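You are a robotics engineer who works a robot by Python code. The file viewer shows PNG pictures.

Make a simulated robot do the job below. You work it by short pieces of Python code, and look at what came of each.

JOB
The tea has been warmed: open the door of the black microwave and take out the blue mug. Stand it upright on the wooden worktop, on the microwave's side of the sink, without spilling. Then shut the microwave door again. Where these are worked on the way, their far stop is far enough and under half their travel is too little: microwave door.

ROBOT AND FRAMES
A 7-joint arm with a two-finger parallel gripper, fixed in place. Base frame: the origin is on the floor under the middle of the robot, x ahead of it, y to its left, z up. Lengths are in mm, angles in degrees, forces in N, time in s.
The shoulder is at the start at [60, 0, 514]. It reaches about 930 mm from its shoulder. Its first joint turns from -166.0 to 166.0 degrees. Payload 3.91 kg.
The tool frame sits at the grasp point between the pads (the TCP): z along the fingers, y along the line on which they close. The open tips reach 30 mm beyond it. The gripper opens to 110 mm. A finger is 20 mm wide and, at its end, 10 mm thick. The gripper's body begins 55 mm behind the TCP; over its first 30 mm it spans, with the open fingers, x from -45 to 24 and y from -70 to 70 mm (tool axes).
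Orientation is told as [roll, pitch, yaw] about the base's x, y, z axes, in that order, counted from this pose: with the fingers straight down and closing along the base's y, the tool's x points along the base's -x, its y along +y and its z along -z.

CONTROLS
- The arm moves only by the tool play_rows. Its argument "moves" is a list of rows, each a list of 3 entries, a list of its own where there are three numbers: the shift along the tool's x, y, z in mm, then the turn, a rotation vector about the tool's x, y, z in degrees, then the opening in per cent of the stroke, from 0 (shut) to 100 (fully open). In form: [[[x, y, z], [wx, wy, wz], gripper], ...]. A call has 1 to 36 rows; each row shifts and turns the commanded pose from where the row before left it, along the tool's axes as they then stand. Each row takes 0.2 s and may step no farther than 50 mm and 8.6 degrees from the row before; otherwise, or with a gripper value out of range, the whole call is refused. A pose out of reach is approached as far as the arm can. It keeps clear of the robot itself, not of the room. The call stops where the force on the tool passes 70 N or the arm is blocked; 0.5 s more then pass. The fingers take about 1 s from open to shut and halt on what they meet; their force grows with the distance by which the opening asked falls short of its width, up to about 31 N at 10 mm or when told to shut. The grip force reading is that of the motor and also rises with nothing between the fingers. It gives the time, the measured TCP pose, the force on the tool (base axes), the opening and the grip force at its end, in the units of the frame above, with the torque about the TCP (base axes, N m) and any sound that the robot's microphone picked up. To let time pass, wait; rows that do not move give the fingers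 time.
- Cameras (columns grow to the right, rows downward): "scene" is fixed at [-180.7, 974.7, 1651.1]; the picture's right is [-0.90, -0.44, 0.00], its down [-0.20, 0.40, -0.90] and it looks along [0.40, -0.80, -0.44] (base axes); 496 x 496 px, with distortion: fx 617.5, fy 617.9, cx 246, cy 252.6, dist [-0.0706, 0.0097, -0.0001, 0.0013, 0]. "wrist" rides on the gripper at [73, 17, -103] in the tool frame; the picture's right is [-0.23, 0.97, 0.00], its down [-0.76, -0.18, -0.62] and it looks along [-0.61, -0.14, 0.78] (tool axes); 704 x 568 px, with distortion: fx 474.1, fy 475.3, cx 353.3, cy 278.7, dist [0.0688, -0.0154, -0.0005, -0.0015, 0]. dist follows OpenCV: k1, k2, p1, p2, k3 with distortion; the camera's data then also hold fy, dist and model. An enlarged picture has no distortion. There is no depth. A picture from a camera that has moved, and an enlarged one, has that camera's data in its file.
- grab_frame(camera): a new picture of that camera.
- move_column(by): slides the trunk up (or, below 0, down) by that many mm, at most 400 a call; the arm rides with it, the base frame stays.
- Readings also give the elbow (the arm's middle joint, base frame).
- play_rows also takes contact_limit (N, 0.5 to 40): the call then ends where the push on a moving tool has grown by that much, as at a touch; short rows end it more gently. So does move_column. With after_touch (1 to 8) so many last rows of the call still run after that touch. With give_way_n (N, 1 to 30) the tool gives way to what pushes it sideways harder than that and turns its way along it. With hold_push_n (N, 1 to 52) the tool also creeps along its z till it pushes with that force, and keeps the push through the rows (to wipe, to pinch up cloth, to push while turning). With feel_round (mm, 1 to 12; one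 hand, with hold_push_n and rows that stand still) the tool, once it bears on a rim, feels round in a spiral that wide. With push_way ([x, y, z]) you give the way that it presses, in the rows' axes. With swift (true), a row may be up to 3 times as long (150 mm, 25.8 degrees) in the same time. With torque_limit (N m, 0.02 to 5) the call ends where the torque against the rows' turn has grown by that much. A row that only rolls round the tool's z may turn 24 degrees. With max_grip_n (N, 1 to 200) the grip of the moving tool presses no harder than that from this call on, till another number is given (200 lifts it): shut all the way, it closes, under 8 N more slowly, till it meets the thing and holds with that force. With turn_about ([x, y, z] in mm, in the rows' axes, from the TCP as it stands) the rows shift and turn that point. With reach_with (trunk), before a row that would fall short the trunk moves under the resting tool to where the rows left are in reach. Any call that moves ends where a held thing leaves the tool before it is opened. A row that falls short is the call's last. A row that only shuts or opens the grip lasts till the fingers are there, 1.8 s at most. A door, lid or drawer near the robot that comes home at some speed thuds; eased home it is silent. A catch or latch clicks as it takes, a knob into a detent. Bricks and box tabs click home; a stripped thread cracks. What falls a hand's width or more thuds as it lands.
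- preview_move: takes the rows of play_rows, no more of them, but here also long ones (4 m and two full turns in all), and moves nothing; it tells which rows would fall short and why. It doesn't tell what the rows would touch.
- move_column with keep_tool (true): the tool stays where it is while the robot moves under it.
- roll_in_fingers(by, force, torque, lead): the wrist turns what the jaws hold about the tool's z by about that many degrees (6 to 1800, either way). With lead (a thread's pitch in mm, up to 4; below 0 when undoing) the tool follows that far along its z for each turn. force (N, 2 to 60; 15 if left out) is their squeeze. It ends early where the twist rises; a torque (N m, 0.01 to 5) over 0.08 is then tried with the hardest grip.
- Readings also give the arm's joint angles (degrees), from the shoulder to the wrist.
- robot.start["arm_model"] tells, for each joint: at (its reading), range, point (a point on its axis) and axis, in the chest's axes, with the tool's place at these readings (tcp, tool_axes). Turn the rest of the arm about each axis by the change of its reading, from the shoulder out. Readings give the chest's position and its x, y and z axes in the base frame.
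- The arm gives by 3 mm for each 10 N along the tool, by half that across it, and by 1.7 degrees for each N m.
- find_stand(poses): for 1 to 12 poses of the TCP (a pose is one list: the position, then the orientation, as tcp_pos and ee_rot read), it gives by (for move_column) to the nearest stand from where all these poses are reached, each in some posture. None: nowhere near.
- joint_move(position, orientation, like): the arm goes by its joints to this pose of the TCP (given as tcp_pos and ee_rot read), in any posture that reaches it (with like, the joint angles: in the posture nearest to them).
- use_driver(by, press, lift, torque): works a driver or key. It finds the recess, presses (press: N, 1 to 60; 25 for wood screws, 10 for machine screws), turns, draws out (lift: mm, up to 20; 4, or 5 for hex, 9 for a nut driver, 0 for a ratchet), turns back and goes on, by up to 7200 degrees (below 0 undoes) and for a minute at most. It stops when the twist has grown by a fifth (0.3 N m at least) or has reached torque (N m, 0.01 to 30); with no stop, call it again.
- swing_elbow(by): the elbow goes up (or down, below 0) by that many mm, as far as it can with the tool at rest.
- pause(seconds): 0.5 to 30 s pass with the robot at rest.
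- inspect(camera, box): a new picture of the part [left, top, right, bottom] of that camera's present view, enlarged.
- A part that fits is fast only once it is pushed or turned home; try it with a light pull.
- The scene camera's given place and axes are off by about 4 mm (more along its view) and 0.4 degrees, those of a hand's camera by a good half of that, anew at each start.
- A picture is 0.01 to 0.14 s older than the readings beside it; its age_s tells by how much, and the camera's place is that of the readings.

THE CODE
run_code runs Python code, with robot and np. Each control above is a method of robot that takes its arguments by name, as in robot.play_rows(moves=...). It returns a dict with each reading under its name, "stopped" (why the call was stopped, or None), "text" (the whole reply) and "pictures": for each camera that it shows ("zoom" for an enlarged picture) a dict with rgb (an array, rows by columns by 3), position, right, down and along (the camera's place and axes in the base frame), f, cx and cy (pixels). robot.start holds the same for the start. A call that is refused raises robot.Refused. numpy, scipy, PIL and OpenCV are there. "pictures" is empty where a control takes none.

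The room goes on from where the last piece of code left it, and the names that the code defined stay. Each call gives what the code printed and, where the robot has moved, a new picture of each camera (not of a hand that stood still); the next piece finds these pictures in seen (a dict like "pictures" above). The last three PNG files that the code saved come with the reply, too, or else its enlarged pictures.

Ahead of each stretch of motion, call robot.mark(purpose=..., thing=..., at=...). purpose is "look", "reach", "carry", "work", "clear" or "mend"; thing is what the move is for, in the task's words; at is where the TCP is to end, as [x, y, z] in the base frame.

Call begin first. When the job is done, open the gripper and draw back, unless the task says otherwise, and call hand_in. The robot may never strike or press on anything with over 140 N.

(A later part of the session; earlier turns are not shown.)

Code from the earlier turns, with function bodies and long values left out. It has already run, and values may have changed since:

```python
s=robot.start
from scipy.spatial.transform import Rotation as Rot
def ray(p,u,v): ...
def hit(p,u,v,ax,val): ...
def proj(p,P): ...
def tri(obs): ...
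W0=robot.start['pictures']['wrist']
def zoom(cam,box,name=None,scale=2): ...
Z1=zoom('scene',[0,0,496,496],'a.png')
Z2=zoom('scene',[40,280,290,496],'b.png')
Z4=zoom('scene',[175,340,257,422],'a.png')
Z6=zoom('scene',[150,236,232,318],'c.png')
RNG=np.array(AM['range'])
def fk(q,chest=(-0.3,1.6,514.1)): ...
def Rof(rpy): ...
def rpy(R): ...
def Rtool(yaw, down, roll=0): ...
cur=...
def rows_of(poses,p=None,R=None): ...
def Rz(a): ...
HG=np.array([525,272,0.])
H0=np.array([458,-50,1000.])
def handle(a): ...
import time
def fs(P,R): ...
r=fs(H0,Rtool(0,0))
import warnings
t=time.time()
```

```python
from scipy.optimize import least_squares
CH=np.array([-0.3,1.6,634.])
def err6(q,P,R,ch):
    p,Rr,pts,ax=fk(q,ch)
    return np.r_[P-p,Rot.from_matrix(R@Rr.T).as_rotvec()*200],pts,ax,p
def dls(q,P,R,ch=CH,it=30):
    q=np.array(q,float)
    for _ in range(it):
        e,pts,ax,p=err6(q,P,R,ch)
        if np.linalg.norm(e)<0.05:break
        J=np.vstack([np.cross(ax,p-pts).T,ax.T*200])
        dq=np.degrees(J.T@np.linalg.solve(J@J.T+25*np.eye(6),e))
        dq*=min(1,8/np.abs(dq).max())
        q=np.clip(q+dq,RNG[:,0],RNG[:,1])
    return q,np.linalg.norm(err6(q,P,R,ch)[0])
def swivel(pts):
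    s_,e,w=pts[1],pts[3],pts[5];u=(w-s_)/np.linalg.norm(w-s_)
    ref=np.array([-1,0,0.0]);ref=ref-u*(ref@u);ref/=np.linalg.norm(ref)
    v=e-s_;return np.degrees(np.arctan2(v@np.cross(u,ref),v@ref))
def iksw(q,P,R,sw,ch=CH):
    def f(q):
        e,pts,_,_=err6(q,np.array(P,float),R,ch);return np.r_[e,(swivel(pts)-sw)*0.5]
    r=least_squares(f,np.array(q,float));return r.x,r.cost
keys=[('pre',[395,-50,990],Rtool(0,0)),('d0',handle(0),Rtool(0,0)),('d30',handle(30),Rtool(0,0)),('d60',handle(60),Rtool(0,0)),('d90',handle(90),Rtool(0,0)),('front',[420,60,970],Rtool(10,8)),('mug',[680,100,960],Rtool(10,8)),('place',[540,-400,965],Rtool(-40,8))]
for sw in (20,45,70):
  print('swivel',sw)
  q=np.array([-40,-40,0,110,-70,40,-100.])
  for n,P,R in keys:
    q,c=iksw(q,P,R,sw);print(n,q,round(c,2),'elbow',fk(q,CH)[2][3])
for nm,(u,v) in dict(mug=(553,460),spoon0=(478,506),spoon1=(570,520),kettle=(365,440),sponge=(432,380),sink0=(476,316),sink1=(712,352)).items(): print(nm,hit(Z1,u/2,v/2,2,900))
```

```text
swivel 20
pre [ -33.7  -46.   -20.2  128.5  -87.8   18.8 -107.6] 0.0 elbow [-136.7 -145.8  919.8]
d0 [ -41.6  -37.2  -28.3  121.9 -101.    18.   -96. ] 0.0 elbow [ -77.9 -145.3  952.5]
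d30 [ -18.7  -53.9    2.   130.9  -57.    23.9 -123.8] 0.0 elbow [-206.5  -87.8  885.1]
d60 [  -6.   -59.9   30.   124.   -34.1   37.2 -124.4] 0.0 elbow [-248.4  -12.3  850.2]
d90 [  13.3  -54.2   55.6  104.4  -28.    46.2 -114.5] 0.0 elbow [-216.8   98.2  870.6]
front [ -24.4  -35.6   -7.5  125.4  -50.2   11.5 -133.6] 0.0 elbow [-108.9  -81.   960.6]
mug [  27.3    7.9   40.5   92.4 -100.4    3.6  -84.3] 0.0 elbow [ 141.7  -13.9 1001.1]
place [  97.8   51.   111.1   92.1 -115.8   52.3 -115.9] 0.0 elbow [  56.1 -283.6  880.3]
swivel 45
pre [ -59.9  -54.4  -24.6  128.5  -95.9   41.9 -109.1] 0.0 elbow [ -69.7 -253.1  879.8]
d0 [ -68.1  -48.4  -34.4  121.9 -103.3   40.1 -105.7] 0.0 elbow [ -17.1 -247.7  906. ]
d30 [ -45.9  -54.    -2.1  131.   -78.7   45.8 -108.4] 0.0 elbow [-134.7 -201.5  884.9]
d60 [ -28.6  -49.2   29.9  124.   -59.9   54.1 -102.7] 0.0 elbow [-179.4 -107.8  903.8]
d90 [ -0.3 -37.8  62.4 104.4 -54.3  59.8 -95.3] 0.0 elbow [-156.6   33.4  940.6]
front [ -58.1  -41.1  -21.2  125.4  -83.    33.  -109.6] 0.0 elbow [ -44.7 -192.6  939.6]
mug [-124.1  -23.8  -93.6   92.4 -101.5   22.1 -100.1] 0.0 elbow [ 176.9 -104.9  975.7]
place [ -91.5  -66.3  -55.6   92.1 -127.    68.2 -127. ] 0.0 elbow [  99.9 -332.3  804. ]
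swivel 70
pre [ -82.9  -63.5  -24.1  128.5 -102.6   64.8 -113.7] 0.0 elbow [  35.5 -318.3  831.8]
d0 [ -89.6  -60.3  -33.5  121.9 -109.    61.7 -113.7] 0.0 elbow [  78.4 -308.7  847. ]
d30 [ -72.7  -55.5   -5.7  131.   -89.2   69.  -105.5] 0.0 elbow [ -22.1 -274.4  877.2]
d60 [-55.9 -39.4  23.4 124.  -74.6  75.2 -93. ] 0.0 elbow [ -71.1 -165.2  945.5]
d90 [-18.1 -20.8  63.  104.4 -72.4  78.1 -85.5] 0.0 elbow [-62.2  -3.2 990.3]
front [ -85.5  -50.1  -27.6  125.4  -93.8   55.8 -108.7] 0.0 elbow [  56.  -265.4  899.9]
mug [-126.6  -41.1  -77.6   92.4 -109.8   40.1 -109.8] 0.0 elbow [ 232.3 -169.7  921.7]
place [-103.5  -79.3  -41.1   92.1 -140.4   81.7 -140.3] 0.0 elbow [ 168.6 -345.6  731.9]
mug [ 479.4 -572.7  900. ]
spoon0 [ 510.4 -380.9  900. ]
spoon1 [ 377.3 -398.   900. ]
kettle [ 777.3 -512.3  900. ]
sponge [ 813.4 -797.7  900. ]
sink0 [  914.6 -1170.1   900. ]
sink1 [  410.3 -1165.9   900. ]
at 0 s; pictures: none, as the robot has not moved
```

```python
def upd(r,show=True):
    cur['pm']=np.array(r['tcp_pos'],float);cur['Rm']=Rof(r['ee_rot']);cur['q']=np.array(r['joint angles']);cur['chest']=np.array(r['chest position'])
    cur['p']=cur['pm'].copy();cur['R']=cur['Rm'].copy()
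    if show: print(r['text'])
    return r
robot.mark(purpose='reach',thing='microwave door',at=[337,-14,951])
r=upd(robot.move_column(by=120))
Z10=zoom('scene',[0,0,496,496],'a.png')
```

```text
time: 2.0
tcp_pos: [337.7, -13.9, 950.3]
ee_rot: [0.0, 0.1, 0.0]
contact_force: [-0.5, -0.5, 0.2]
moment: [-0.02, 0.02, 0.0]
finger_gap: 109.9
grasp_force: 0.1
joint angles: [-10.1, -11.8, -9.7, 82.8, -2.1, 108.9, 0.0]
elbow: [20.9, -12.8, 1008.2]
trunk travel left (down, up): [-189.0, 1.0]
chest position: [0.7, 0.6, 634.4]
chest axes: [[1.0, 0.0, -0.0004], [0.0, 1.0, -0.001], [0.0004, 0.001, 1.0]]
at 2 s; pictures: scene, wrist, a.png
```

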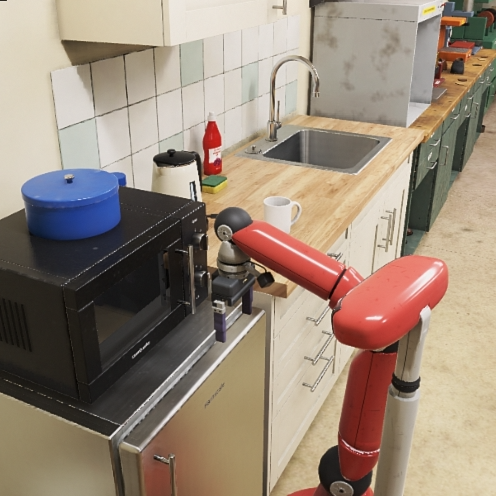

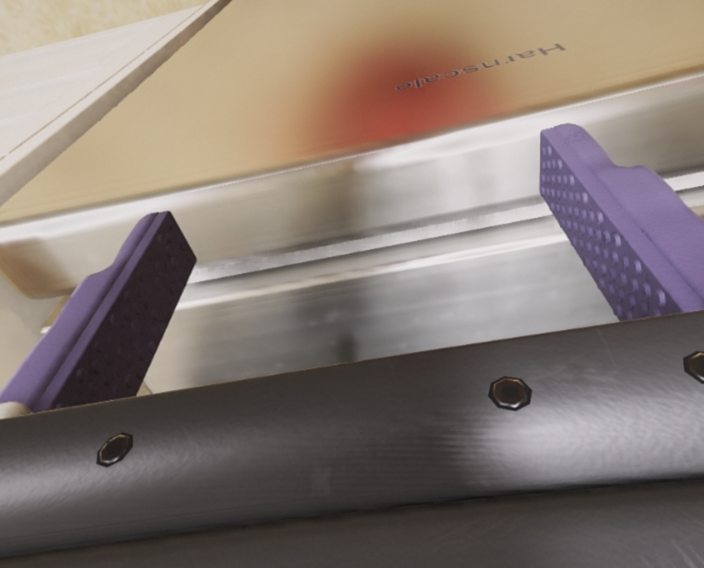

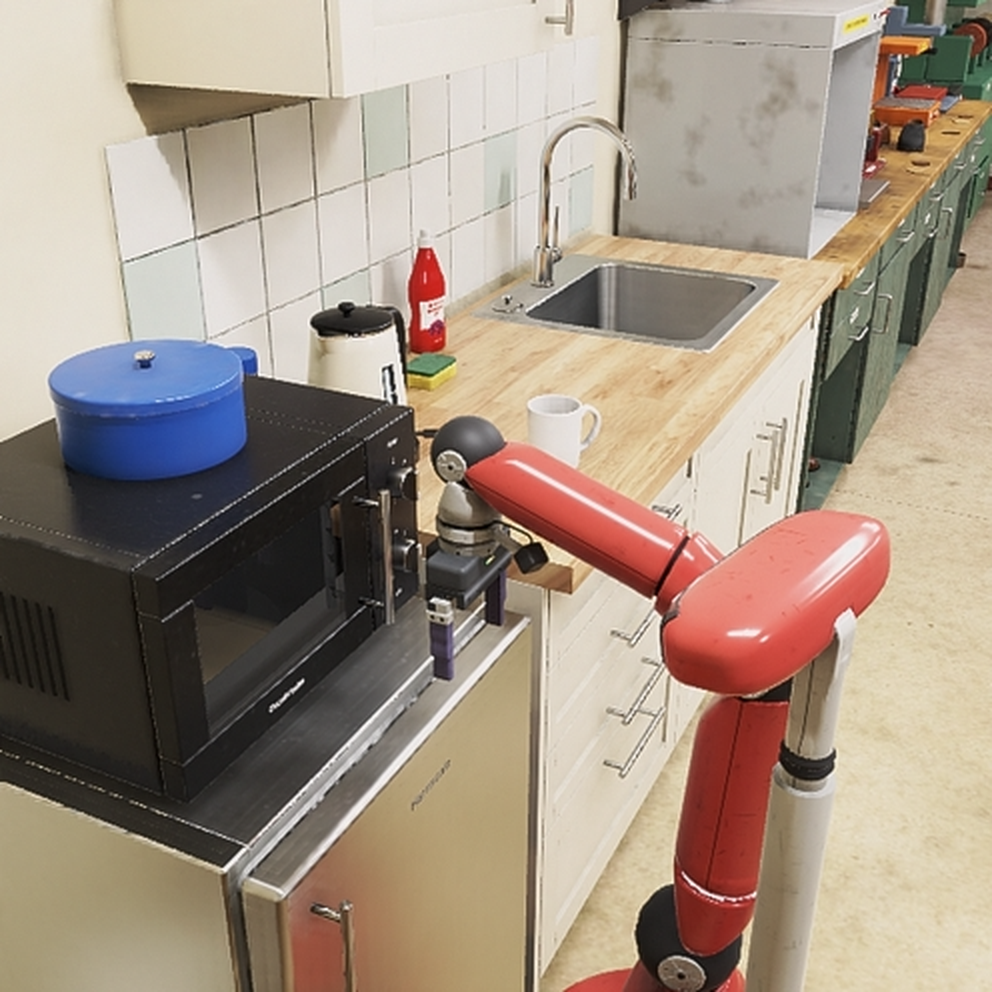

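```python
W1=seen['wrist'];CH=cur['chest'].copy()
Z1s=dict(Z1);Z1s['position']=Z1['position']+np.array([0,0,120.])
print('post top',tri([(Z1s,828/2,739/2),(Z10,848/2,611/2)]),'ring',tri([(Z1s,790/2,875/2),(Z10,806/2,762/2)]),'head low',tri([(Z1s,725/2,826/2),(Z10,737/2,695/2)]))
print('H',tri([(Z4,374/2,781/2),(W0,662,139),(W1,546,49)]))
def smooth(t): return t*t*(3-2*t)
qpre,_=iksw([-60,-54,-25,128,-96,42,-109],[385,-50,1000],Rtool(0,0),50,CH)
print(qpre)
app=[]
for t in np.linspace(0,1,19)[1:]:
    p,R,pts,_=fk(cur['q']+(qpre-cur['q'])*t,CH);app.append((p,R,50));print(p,R[:,2]*100,pts[3])
for name,yf in dict(zero=lambda a:0,p20=lambda a:a*0.25,m=lambda a:-a*0.3,half=lambda a:-a*0.5,m7=lambda a:-a*0.7,full=lambda a:-a).items():
    poses=app+[(handle(a),Rtool(yf(a),0),0) for a in range(0,101,10)]
    print(name,robot.preview_move(moves=rows_of(poses))['text'])
```

```text
post top (array([ -74.9,  149.6, 1173.7]), [0.23102255873944963, 0.23102255873946018]) ring (array([ -61.7,  159.7, 1033.3]), [0.05457550426484383, 0.05457550426487174]) head low (array([ -22.5,  256.2, 1147.4]), [0.7932975317264627, 0.7932975317264571])
H (array([351.4,  85.8, 780.4]), [1.5396663040198124, 0.5100431330694777, 1.4929493821452606])
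[ -63.3  -56.4  -22.6  127.5  -94.    46.9 -112.1]
[334.3 -25.  949.7] [  5.9  -7.3 -99.6] [   7.3  -19.6 1006.6]
[332.7 -35.4 949.2] [ 12.3 -14.3 -98.2] [  -7.   -27.2 1003.8]
[332.2 -46.2 949.7] [ 19.  -20.7 -96. ] [ -20.5  -36.3 1000.3]
[332.6 -56.9 951.2] [ 25.9 -26.5 -92.9] [-33.  -46.8 996.1]
[334.2 -67.3 953.5] [ 33.  -31.6 -89. ] [-44.5 -58.5 991.2]
[336.7 -76.9 956.7] [ 40.2 -35.8 -84.3] [-54.8 -71.4 985.6]
[340.1 -85.5 960.5] [ 47.4 -39.  -78.9] [-63.7 -85.4 979.4]
[344.3 -92.8 964.9] [ 54.6 -41.2 -73. ] [ -71.3 -100.4  972.5]
[349.3 -98.4 969.6] [ 61.7 -42.2 -66.4] [ -77.3 -116.1  964.9]
[ 354.7 -102.1  974.5] [ 68.5 -42.1 -59.5] [ -81.8 -132.5  956.8]
[ 360.3 -103.7  979.4] [ 74.9 -40.8 -52.2] [ -84.7 -149.3  948. ]
[ 366.  -103.1  984.2] [ 80.9 -38.2 -44.7] [ -86.  -166.6  938.6]
[ 371.5 -100.1  988.7] [ 86.3 -34.5 -37. ] [ -85.5 -184.   928.6]
[376.5 -94.7 992.6] [ 90.9 -29.6 -29.3] [ -83.3 -201.4  918.1]
[380.6 -86.9 995.9] [ 94.7 -23.6 -21.6] [ -79.5 -218.7  907. ]
[383.6 -76.7 998.3] [ 97.6 -16.6 -14.1] [ -73.9 -235.6  895.4]
[385.2 -64.4 999.7] [99.4 -8.7 -6.9] [ -66.7 -252.1  883.3]
[ 385.  -50. 1000.] [100.  -0.   0.] [ -57.9 -268.   870.7]
zero every row is in reach
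p20 would fall short: row 26, 27, 28, 29 (row 26: the arm would meet the robot's body; short by 32.0 mm and 1.0 degrees; no clear posture reaches the last pose from here; it does with the tool turned by [6.0, -14.0, 0.0] degrees about the base axes; with reach_with the robot looks for a place from which the rows are in reach)
m would fall short: row 28, 29 (row 28: the arm would meet the robot's body; short by 37.0 mm and 2.0 degrees; the last pose is in reach with the trunk moved by -150.0 mm; with reach_with the robot looks for a place from which the rows are in reach)
half would fall short: row 26, 27, 28, 29 (row 26: the arm would meet the robot's body; short by 17.0 mm and 1.0 degrees; the last pose is in reach with the trunk moved by -100.0 mm; with reach_with the robot looks for a place from which the rows are in reach)
m7 would fall short: row 26, 27, 28, 29 (row 26: the arm would meet the robot's body; short by 52.0 mm and 7.0 degrees; another posture of the arm reaches the last pose; with reach_with the robot looks for a place from which the rows are in reach)
full would fall short: row 25, 26, 27, 28, 29 (row 25: the arm would meet the robot's body; short by 32.0 mm and 5.0 degrees; no clear posture reaches the last pose from here; it does with the tool turned by [-21.0, 4.0, 21.0] degrees about the base axes; with reach_with the robot looks for a place from which the rows are in reach)
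at 2 s; pictures: scene, wrist
```

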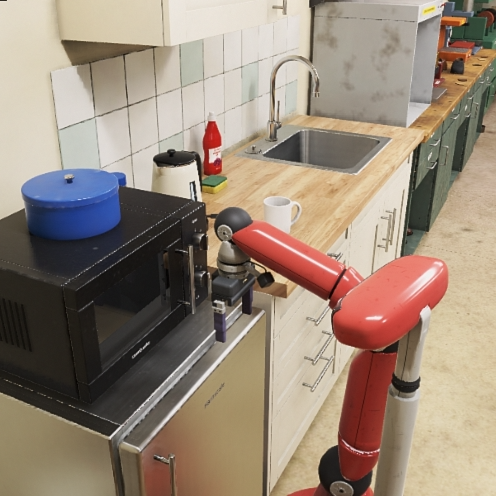

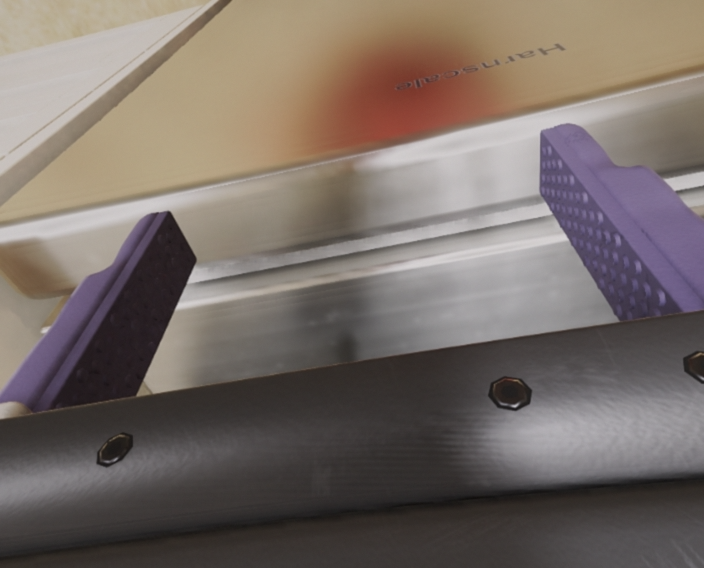

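```python
POST=np.array([-62,150.])
def segd(a,b,c):
    t=np.clip((c-a)@(b-a)/((b-a)@(b-a)+1e-9),0,1);return np.linalg.norm(a+t*(b-a)-c)
def emul(q,poses,p=None,R=None,show=True):
    p0,R0_,_,_=fk(q,CH);out=[]
    for P,R,g in poses:
        P=np.array(P,float);rv=Rot.from_matrix(R0_.T@R).as_rotvec()
        for t in np.linspace(0,1,6)[1:]:
            q,e=dls(q,p0+(P-p0)*t,R0_@Rot.from_rotvec(rv*t).as_matrix(),CH)
        p0,R0_=P,R;pts=fk(q,CH)[2];out.append(q)
        if show: print(P,q,'e',round(e),'elbow',pts[3],'wrist',pts[5],'post',round(segd(pts[4][:2],pts[5][:2],POST)))
    return out
for sw in (50,75):
    q,_=iksw(qpre,[385,-50,1000],Rtool(0,0),sw,CH);print(sw)
    emul(q,[(handle(a),Rtool(-0.15*a,0),0) for a in range(0,106,15)])
for sw in (50,75):
 for dn in (-20,0,20):
  q,_=iksw(qpre,H0-Rtool(0,dn)[:,2]*70,Rtool(0,dn),sw,CH)
  app=[fk(cur['q']+(q-cur['q'])*t,CH)[:2]+(50,) for t in np.linspace(0,1,19)[1:]]
  for k in (0,0.15,0.3):
    poses=app+[(handle(a),Rtool(-k*a,dn),0) for a in range(0,111,10)]
    print(sw,dn,k,robot.preview_move(moves=rows_of(poses))['text'][:150])
```

```text
50
[ 458.  -50. 1000.] [ -69.4  -49.1  -34.3  122.1 -103.6   41.5 -106. ] e 0 elbow [ -11.9 -253.3  903.3] wrist [ 253.  -50. 1000.] post 356
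[ 376.9  -21.7 1000. ] [ -62.6  -52.8  -18.5  128.5  -94.7   51.3 -106.1] e 0 elbow [ -56.2 -251.3  889.2] wrist [ 172.1  -13.6 1000. ] post 283
[ 306.    26.6 1000. ] [ -58.7  -52.2   -2.3  130.7  -85.6   62.1 -103.1] e 0 elbow [ -80.  -234.   893.6] wrist [ 101.6   42.7 1000. ] post 196
[ 249.9   91.7 1000. ] [-55.2 -46.1  13.5 128.3 -78.   72.7 -97.4] e 0 elbow [ -86.3 -195.6  920.6] wrist [  46.4  115.8 1000. ] post 113
[ 212.6  169.  1000. ] [-50.1 -35.3  28.4 121.3 -74.   83.  -90.7] e 0 elbow [ -74.7 -133.6  959.4] wrist [  10.2  201.1 1000. ] post 55
[ 196.6  253.4 1000. ] [-43.4 -20.4  43.5 110.6 -75.6  94.9 -84.7] e 0 elbow [-33.5 -53.  995.1] wrist [  -4.4  293.4 1000. ] post 41
[ 203.  339. 1000.] [-41.1   1.6  58.6  96.9 -88.1 113.1 -81.7] e 0 elbow [  62.    44.3 1008.3] wrist [   3.7  386.9 1000. ] post 105
[ 231.3  420.1 1000. ] [-70.3  15.9  29.9  80.1 -96.  115.  -85.7] e 2 elbow [ 87.8 132.6 985.8] wrist [  34.   475.7 1000. ] post 165
75
[ 458.  -50. 1000.] [ -92.2  -61.7  -32.9  122.1 -109.9   64.6 -114.6] e 0 elbow [  92.9 -313.7  839.8] wrist [ 253.  -50. 1000.] post 373
[ 376.9  -21.7 1000. ] [ -86.6  -59.9  -19.7  128.5 -102.2   73.6 -109.9] e 0 elbow [  55.3 -306.3  853.1] wrist [ 172.1  -13.6 1000. ] post 286
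[ 306.    26.6 1000. ] [ -83.5  -53.8   -6.4  130.7  -93.7   83.3 -103. ] e 0 elbow [  33.2 -278.5  886.1] wrist [ 101.6   42.7 1000. ] post 196
[ 249.9   91.7 1000. ] [-81.4 -43.    5.4 128.3 -86.5  92.4 -94.7] e 0 elbow [  22.9 -224.7  934. ] wrist [  46.4  115.8 1000. ] post 114
[ 212.6  169.  1000. ] [-79.3 -29.1  14.2 121.3 -82.6 100.4 -87.1] e 0 elbow [  23.4 -145.7  979.6] wrist [  10.2  201.1 1000. ] post 73
[ 196.6  253.4 1000. ] [-77.7 -14.   19.6 110.6 -83.  107.3 -82.3] e 0 elbow [  36.1  -51.8 1006.5] wrist [  -4.4  293.4 1000. ] post 73
[ 203.  339. 1000.] [-77.3   0.9  21.3  96.9 -87.2 112.  -81.7] e 0 elbow [  56.    43.3 1008.4] wrist [   3.7  386.9 1000. ] post 101
[ 231.3  420.1 1000. ] [-77.6  15.   20.2  80.1 -93.3 113.2 -85.5] e 0 elbow [ 75.8 130.8 987.2] wrist [  34.   475.7 1000. ] post 157
50 -20 0 every row is in reach
50 -20 0.15 every row is in reach
50 -20 0.3 would fall short: row 27, 28, 29, 30 (row 27: the arm would meet the robot's body; short by 8.0 mm and 0.0 degrees; the last pose is in reach with the
50 0 0 every row is in reach
50 0 0.15 every row is in reach
50 0 0.3 would fall short: row 28, 29, 30 (row 28: the arm would meet the robot's body; short by 38.0 mm and 3.0 degrees; another posture of the arm reaches th
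50 20 0 every row is in reach
50 20 0.15 every row is in reach
50 20 0.3 would fall short: row 28, 29, 30 (row 28: the arm would meet the robot's body; short by 29.0 mm and 2.0 degrees; another posture of the arm reaches th
75 -20 0 every row is in reach
75 -20 0.15 every row is in reach
75 -20 0.3 would fall short: row 27, 28, 29, 30 (row 27: the arm would meet the robot's body; short by 8.0 mm and 0.0 degrees; the last pose is in reach with the
75 0 0 every row is in reach
75 0 0.15 every row is in reach
75 0 0.3 would fall short: row 28, 29, 30 (row 28: the arm would meet the robot's body; short by 37.0 mm and 2.0 degrees; another posture of the arm reaches th
75 20 0 every row is in reach
75 20 0.15 every row is in reach
75 20 0.3 would fall short: row 28, 29, 30 (row 28: the arm would meet the robot's body; short by 29.0 mm and 2.0 degrees; another posture of the arm reaches th
at 2 s; pictures: scene, wrist
```

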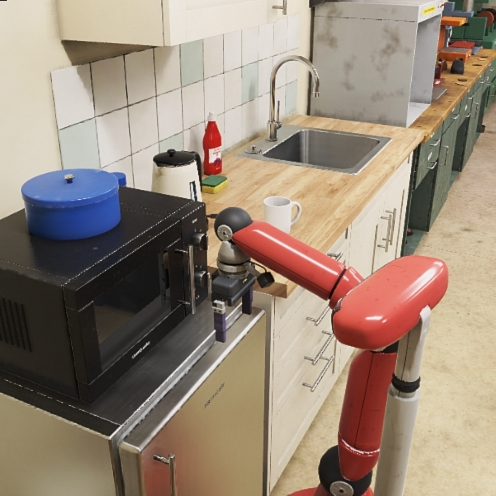

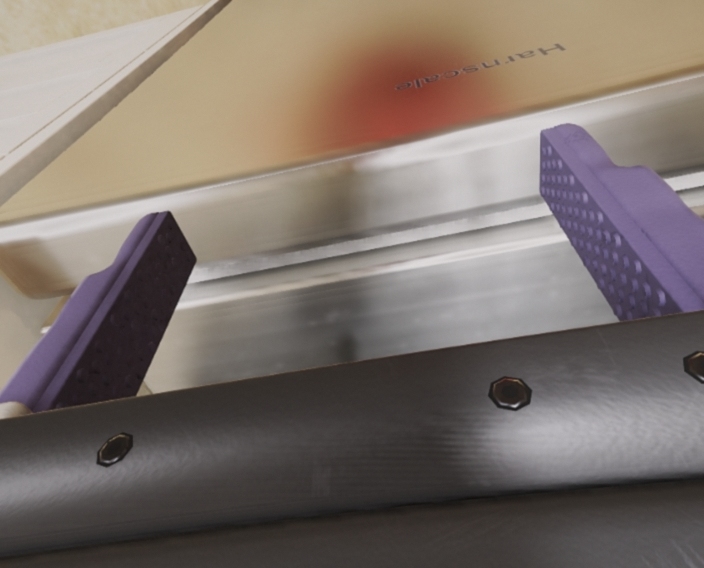

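```python
HG=np.array([497,274,0.])
for dn,z in ((-40,1010),(-30,1010),(-20,1000),(0,980),(20,970),(30,965),(40,965)):
  H0=np.array([458,-50,z],float)
  q,_=iksw(qpre,H0-Rtool(0,dn)[:,2]*70,Rtool(0,dn),65,CH)
  app=[fk(cur['q']+(q-cur['q'])*t,CH)[:2]+(50,) for t in np.linspace(0,1,11)[1:]]
  for k in (-0.15,0,0.15,0.3):
    poses=app+[(handle(a),Rtool(-k*a,dn),0) for a in range(0,111,5)]
    r=robot.preview_move(moves=rows_of(poses))
    print(dn,k,r['text'][:170])
```

```text
-40 -0.15 would fall short: row 10, 11, 12, 16, 17, 18, 19, 20, 21, 22, 23, 24, 25, 26, 27, 28, 29 (row 10: joint 2, 5 at its end (1 is at the shoulder); short by 37.0 mm and 9.0 d
-40 0 would fall short: row 10, 11, 12, 16, 17, 18, 19, 20, 21, 22, 23, 24, 25, 26, 27, 28 (row 10: joint 2, 5 at its end (1 is at the shoulder); short by 37.0 mm and 9.0 degre
-40 0.15 would fall short: row 10, 11, 12, 16, 17, 18, 19, 20, 21, 22, 23, 24, 25, 26, 29, 30, 31, 32, 33 (row 10: joint 2, 5 at its end (1 is at the shoulder); short by 37.0 mm a
-40 0.3 would fall short: row 10, 11, 12, 13, 15, 16, 17, 18, 19, 20, 21, 22, 23, 24, 25, 26, 27, 28, 29, 30, 31, 32, 33 (row 10: joint 2, 5 at its end (1 is at the shoulder); sh
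-30 -0.15 would fall short: row 18, 19, 25, 26, 27, 28, 29, 30, 31, 32, 33 (row 18: joint 4 at its end (1 is at the shoulder); short by 10.0 mm and 0.0 degrees; another posture of 
-30 0 every row is in reach
-30 0.15 would fall short: row 30, 31, 32, 33 (row 30: the arm would meet the robot's body; short by 9.0 mm and 0.0 degrees; the last pose is in reach with the trunk moved by -50.
-30 0.3 would fall short: row 25, 26, 27, 28, 29, 30, 31, 32, 33 (row 25: the arm would meet the robot's body; short by 6.0 mm and 0.0 degrees; the last pose is in reach with the
-20 -0.15 would fall short: row 24, 25, 26, 27, 28, 29, 30, 31, 32, 33 (row 24: the arm would meet the robot's body; short by 29.0 mm and 1.0 degrees; another posture of the arm re
-20 0 would fall short: row 23, 24, 25, 26, 27, 28, 29, 30, 31, 32, 33 (row 23: the arm would meet the robot's body; short by 10.0 mm and 0.0 degrees; another posture of the ar
-20 0.15 would fall short: row 24, 25, 26, 27, 28, 30, 31, 32, 33 (row 24: the arm would meet the robot's body; short by 29.0 mm and 1.0 degrees; another posture of the arm reache
-20 0.3 would fall short: row 24, 25, 26, 27, 28, 29, 30, 31, 32, 33 (row 24: the arm would meet the robot's body; short by 20.0 mm and 1.0 degrees; no clear posture reaches the 
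0 -0.15 would fall short: row 24, 25, 26, 27, 28, 29, 30, 31, 32, 33 (row 24: the arm would meet the robot's body; short by 31.0 mm and 1.0 degrees; another posture of the arm re
0 0 would fall short: row 23, 24, 25, 26, 27, 28, 29, 30, 31, 32, 33 (row 23: the arm would meet the robot's body; short by 24.0 mm and 0.0 degrees; another posture of the ar
0 0.15 would fall short: row 22, 23, 24, 25, 26, 27, 28, 29, 30, 31, 32, 33 (row 22: the arm would meet the robot's body; short by 13.0 mm and 0.0 degrees; no clear posture reac
0 0.3 would fall short: row 24, 25, 26, 27, 28, 29, 30, 31, 32, 33 (row 24: the arm would meet the robot's body; short by 27.0 mm and 1.0 degrees; no clear posture reaches the 
20 -0.15 would fall short: row 24, 25, 26, 27, 28, 29, 30, 31, 32, 33 (row 24: the arm would meet the robot's body; short by 12.0 mm and 0.0 degrees; another posture of the arm re
20 0 would fall short: row 23, 24, 25, 26, 27, 28, 29, 30, 31, 32, 33 (row 23: the arm would meet the robot's body; short by 4.0 mm and 0.0 degrees; another posture of the arm
20 0.15 every row is in reach
20 0.3 would fall short: row 27, 28, 29, 30, 31, 32, 33 (row 27: the arm would meet the robot's body; short by 8.0 mm and 0.0 degrees; no clear posture reaches the last pose fro
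30 -0.15 would fall short: row 25 (row 25: the arm would meet the robot's body; short by 16.0 mm and 0.0 degrees; another posture of the arm reaches the last pose; with reach_with
30 0 every row is in reach
30 0.15 every row is in reach
30 0.3 would fall short: row 29, 30, 31, 32, 33 (row 29: the arm would meet the robot's body; short by 7.0 mm and 0.0 degrees; no clear posture reaches the last pose from here; 
40 -0.15 would fall short: row 24, 25, 26, 27, 28, 29, 30, 31, 32, 33 (row 24: the arm would meet the robot's body; short by 4.0 mm and 0.0 degrees; another posture of the arm rea
40 0 would fall short: row 24, 25, 26, 27, 28, 29, 30, 31, 32, 33 (row 24: the arm would meet the robot's body; short by 20.0 mm and 0.0 degrees; another posture of the arm re
40 0.15 would fall short: row 24, 25, 26, 27, 28, 29, 30, 31, 32, 33 (row 24: the arm would meet the robot's body; short by 29.0 mm and 1.0 degrees; another posture of the arm re
40 0.3 would fall short: row 24, 25, 26, 27, 28, 29, 30, 31, 32, 33 (row 24: the arm would meet the robot's body; short by 27.0 mm and 1.0 degrees; no clear posture reaches the
at 2 s; pictures: scene, wrist
```

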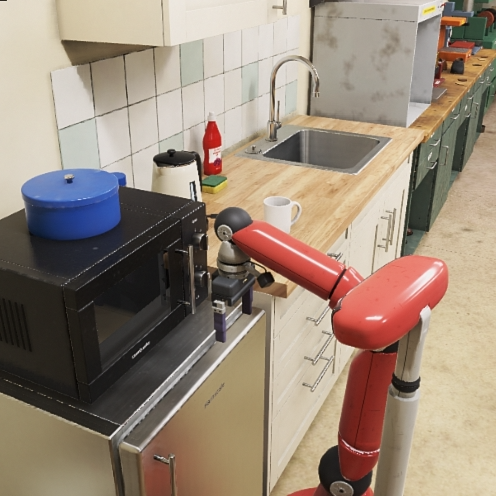

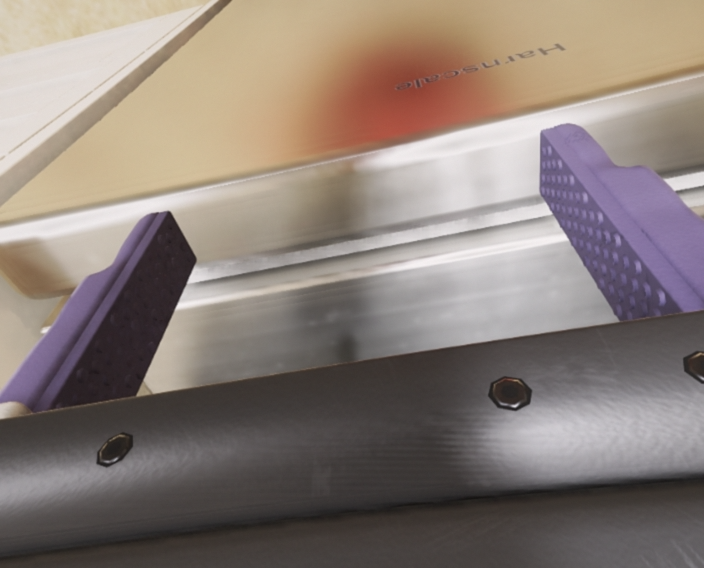

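```python
from scipy.spatial.transform import Slerp
from scipy.interpolate import PchipInterpolator,CubicSpline
def resample(dense,vmax=40,wmax=7.8,ramp=3):
    P=np.array([d[0] for d in dense],float);Rs=Rot.from_matrix(np.array([d[1] for d in dense]));G=np.array([d[2] for d in dense],float)
    c=np.maximum(np.linalg.norm(np.diff(P,axis=0),axis=1)/vmax,np.degrees((Rs[:-1].inv()*Rs[1:]).magnitude())/wmax)+1e-7
    S=np.r_[0,np.cumsum(c)];n=1
    while True:
        i=np.arange(n);w=np.minimum(1,np.minimum(i+1,n-i)/ramp)
        if w.sum()>=S[-1]:break
        n+=1
    u=np.clip(np.cumsum(w)/w.sum()*S[-1],0,S[-1]);sl=Slerp(S,Rs)
    return [(np.array([np.interp(x,S,P[:,k]) for k in range(3)]),sl(x).as_matrix(),float(np.interp(x,S,G))) for x in u]
PRE=np.array([395,-48,975.])
q,_=iksw(qpre,PRE,Rtool(0,28),60,CH)
dense=[(cur['p'],cur['R'],100)]+[fk(cur['q']+(q-cur['q'])*t,CH)[:2]+(100-55*t,) for t in np.linspace(0,1,41)[1:]]
poses=resample(dense);print(len(poses),q,np.array([p[0] for p in poses])[::3])
rows=rows_of(poses);pv=robot.preview_move(moves=rows);print(pv['text'])
if 'every row' in pv['text']:
    robot.mark(purpose='reach',thing='microwave door',at=PRE.tolist())
    r=upd(robot.play_rows(moves=rows))
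```

```text
26 [ -76.8  -51.8  -25.5  112.2  -67.8   72.  -132.6] [[335.8 -15.2 951.2]
 [326.3 -21.4 954.9]
 [320.9 -31.2 959.3]
 [321.2 -42.6 964. ]
 [327.3 -53.2 968.4]
 [338.9 -60.9 972. ]
 [355.  -63.7 974.5]
 [374.4 -59.9 975.6]
 [392.7 -49.7 975.1]]
every row is in reach
time: 7.7
tcp_pos: [394.4, -47.9, 976.7]
ee_rot: [-0.1, 62.3, 180.0]
contact_force: [-1.0, 0.3, -0.7]
moment: [-0.02, -0.01, 0.01]
finger_gap: 48.6
grasp_force: 0.0
joint angles: [-57.0, -44.9, -24.6, 112.0, -53.2, 56.7, -142.1]
elbow: [-57.7, -207.4, 923.0]
joints allow a turn about the tool's z of: [300.0, -40.0]
trunk travel left (down, up): [-189.0, 1.0]
chest position: [-0.6, 0.4, 634.5]
chest axes: [[1.0, 0.0, 0.0003], [0.0, 1.0, 0.0002], [-0.0003, -0.0002, 1.0]]
at 8 s; pictures: scene, wrist
```

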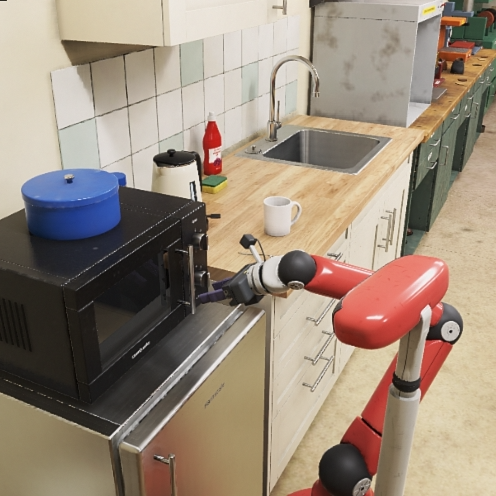

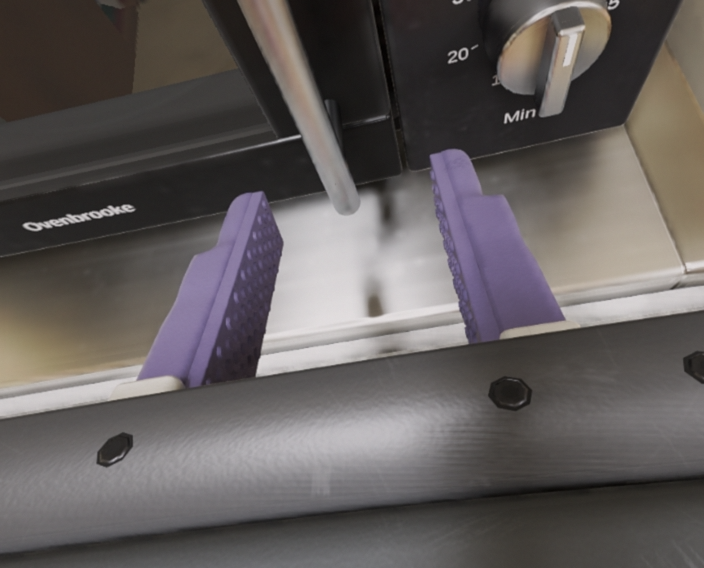

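```python
cmd={'p':poses[-1][0],'R':poses[-1][1]}
W2=seen['wrist']
print('bar bottom',tri([(Z6,521/2,928/2),(W2,347,203)]))
print('Min',tri([(Z6,577/2,737/2),(W2,519,116)]))
print('panel BR',tri([(Z6,707/2,730/2),(W2,624,124)]))
print('door BR',tri([(Z6,422/2,985/2),(W2,405,173)]))
print('logo',tri([(Z2,408/2,366/2),(W2,79,217)]))
print('frame corner',tri([(Z6,260/2,920/2),(W2,277,139)]))
print('bar',hit(W2,262,0,0,457),hit(W2,305,103,0,457),hit(W2,347,203,0,457))
Z11=zoom('scene',[170,215,290,335],'a.png')
tips=lambda g:[cur['pm']+cur['Rm']@np.array([sx*10,sy*g/2,30]) for sy in (-1,1) for sx in (1,-1)]
print(proj(W2,tips(48.6)),proj(Z11,tips(48.6))*2)
```

```text
bar bottom (array([454.1, -40.5, 913.4]), [1.1090784311953592, 1.1090784311956434])
Min (array([ 490.1, -123.6,  901.3]), [0.27594674724096485, 0.27594674724100204])
panel BR (array([ 491.6, -177. ,  874.8]), [0.5834202287155065, 0.5834202287154991])
door BR (array([493.1, -67.8, 873.6]), [0.18318061530294225, 0.18318061530304952])
logo (array([493.1, 109.8, 893.8]), [0.3725429613088834, 0.3725429613088314])
frame corner (array([492.6, -12.2, 920. ]), [0.4658054133519711, 0.46580541335174447])
bar [ 457.   -39.1 1009. ] [457.  -39.4 972.8] [457. -40. 911.]
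[[264.  195.4]
 [284.6 247.4]
 [420.  161.7]
 [428.7 218.8]] [[239.  672.5]
 [271.7 738.2]
 [328.9 591.4]
 [360.4 655.5]]
at 8 s; pictures: a.png
```

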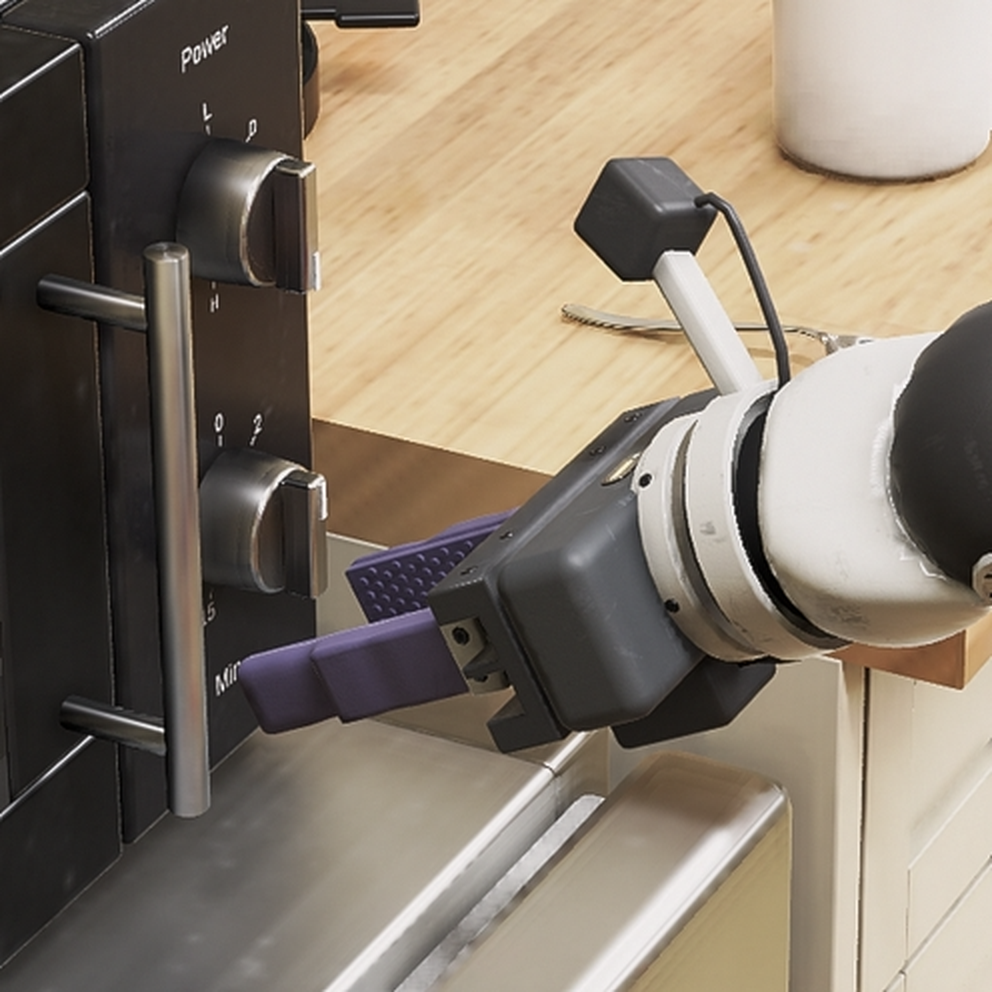

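```python
def line(p0,R0_,g0,p1,R1,g1,n=20):
    rv=Rot.from_matrix(R0_.T@R1).as_rotvec();p0=np.array(p0,float);p1=np.array(p1,float)
    return [(p0+(p1-p0)*t,R0_@Rot.from_rotvec(rv*t).as_matrix(),g0+(g1-g0)*t) for t in np.linspace(0,1,n+1)]
def play(poses,check=True,**kw):
    rows=rows_of(poses,cmd['p'],cmd['R'])
    if check:
        pv=robot.preview_move(moves=rows)
        if 'every row' not in pv['text']:
            print('NOT RUN',pv['text']);return None
    r=upd(robot.play_rows(moves=rows,**kw))
    if r['stopped'] or 'give_way_n' in kw or 'hold_push_n' in kw:
        cmd['p'],cmd['R']=cur['pm'].copy(),cur['Rm'].copy();print('stopped:',r['stopped'])
    else: cmd['p'],cmd['R']=np.array(poses[-1][0],float),poses[-1][1]
    print('cmd',cmd['p'])
    return r
H0=np.array([453,-40.5,971.])
robot.mark(purpose='reach',thing='microwave door',at=H0.tolist())
poses=resample(line(cmd['p'],cmd['R'],45,H0,Rtool(0,28),32),vmax=18)+[(H0,Rtool(0,28),0)]
r=play(poses)
Z12=zoom('scene',[150,225,260,335],'a.png')
```

```text
time: 9.7
tcp_pos: [453.5, -39.7, 972.2]
ee_rot: [0.0, 61.9, -179.9]
contact_force: [-0.4, 4.2, -0.5]
moment: [-0.03, -0.06, -0.02]
finger_gap: 11.8
grasp_force: 31.3
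joint angles: [-62.0, -38.1, -33.0, 108.2, -54.4, 51.0, -141.9]
elbow: [-19.1, -188.9, 949.0]
joints allow a turn about the tool's z of: [340.0, -40.0]
trunk travel left (down, up): [-189.0, 1.0]
chest position: [-0.3, 1.3, 634.1]
chest axes: [[1.0, 0.0005, -0.0001], [-0.0005, 1.0, -0.0009], [0.0001, 0.0009, 1.0]]
cmd [453.  -40.5 971. ]
at 10 s; pictures: scene, wrist, a.png
```

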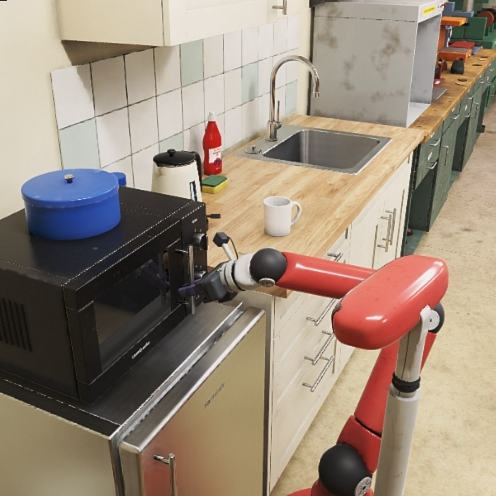

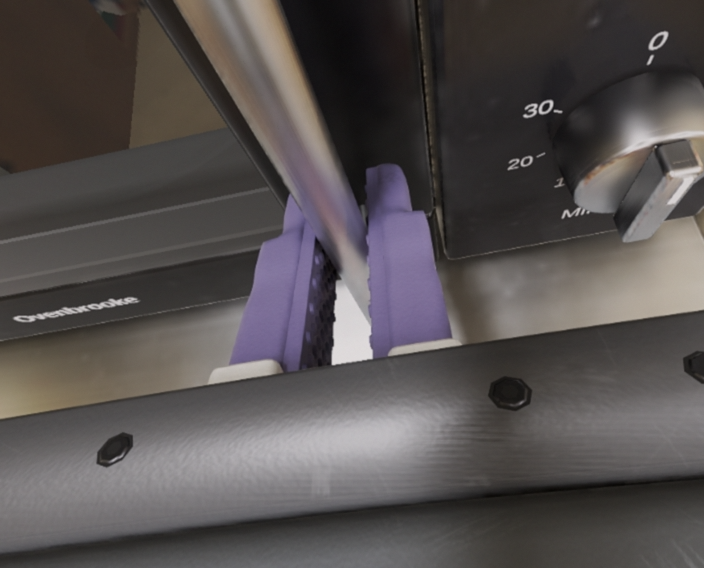

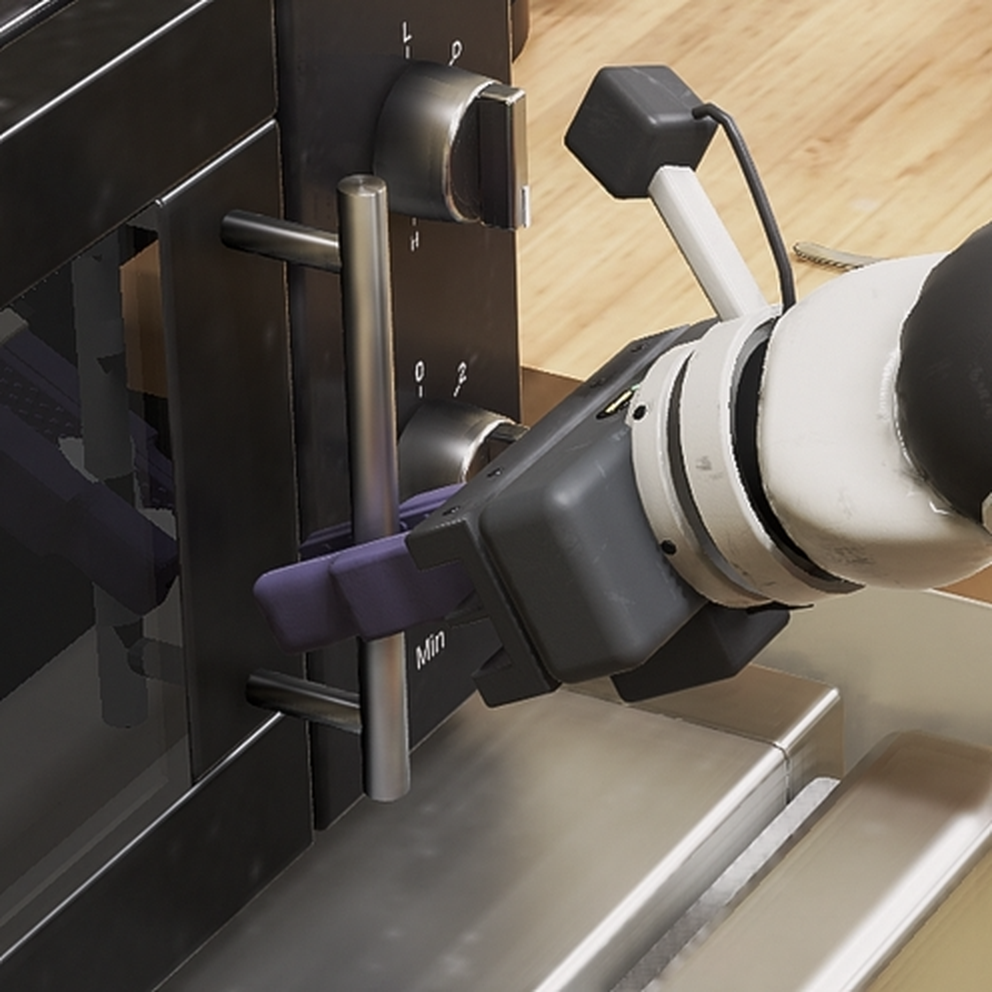

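```python
HG=np.array([510,276,0.]);H0=np.array([453,-40,971.])
poses=[(handle(a),Rtool(0,28),0) for a in (0.5,1.3,2.5,4,6,8.5,11.5,14,16)]
robot.mark(purpose='work',thing='microwave door',at=poses[-1][0].tolist())
r=play(poses,give_way_n=8)
Z13=zoom('scene',[40,250,122,332],'a.png')
Z14=zoom('scene',[170,225,290,345],'b.png')
Z15=zoom('scene',[50,345,132,427],'c.png')
```

```text
time: 11.9
tcp_pos: [365.1, -17.2, 971.5]
ee_rot: [-0.1, 62.0, 179.1]
contact_force: [-0.7, -5.3, -0.3]
moment: [-0.03, -0.06, -0.36]
finger_gap: 11.8
grasp_force: 30.7
joint angles: [-54.3, -44.9, -17.4, 115.0, -52.6, 59.3, -136.5]
elbow: [-70.3, -199.5, 923.5]
joints allow a turn about the tool's z of: [280.0, -40.0]
trunk travel left (down, up): [-189.0, 1.0]
chest position: [-1.0, -1.0, 633.2]
chest axes: [[1.0, -0.0003, 0.0008], [0.0003, 1.0, 0.0008], [-0.0008, -0.0008, 1.0]]
stopped: None
cmd [365.1 -17.2 971.5]
at 12 s; pictures: scene, wrist, a.png, b.png, c.png
```

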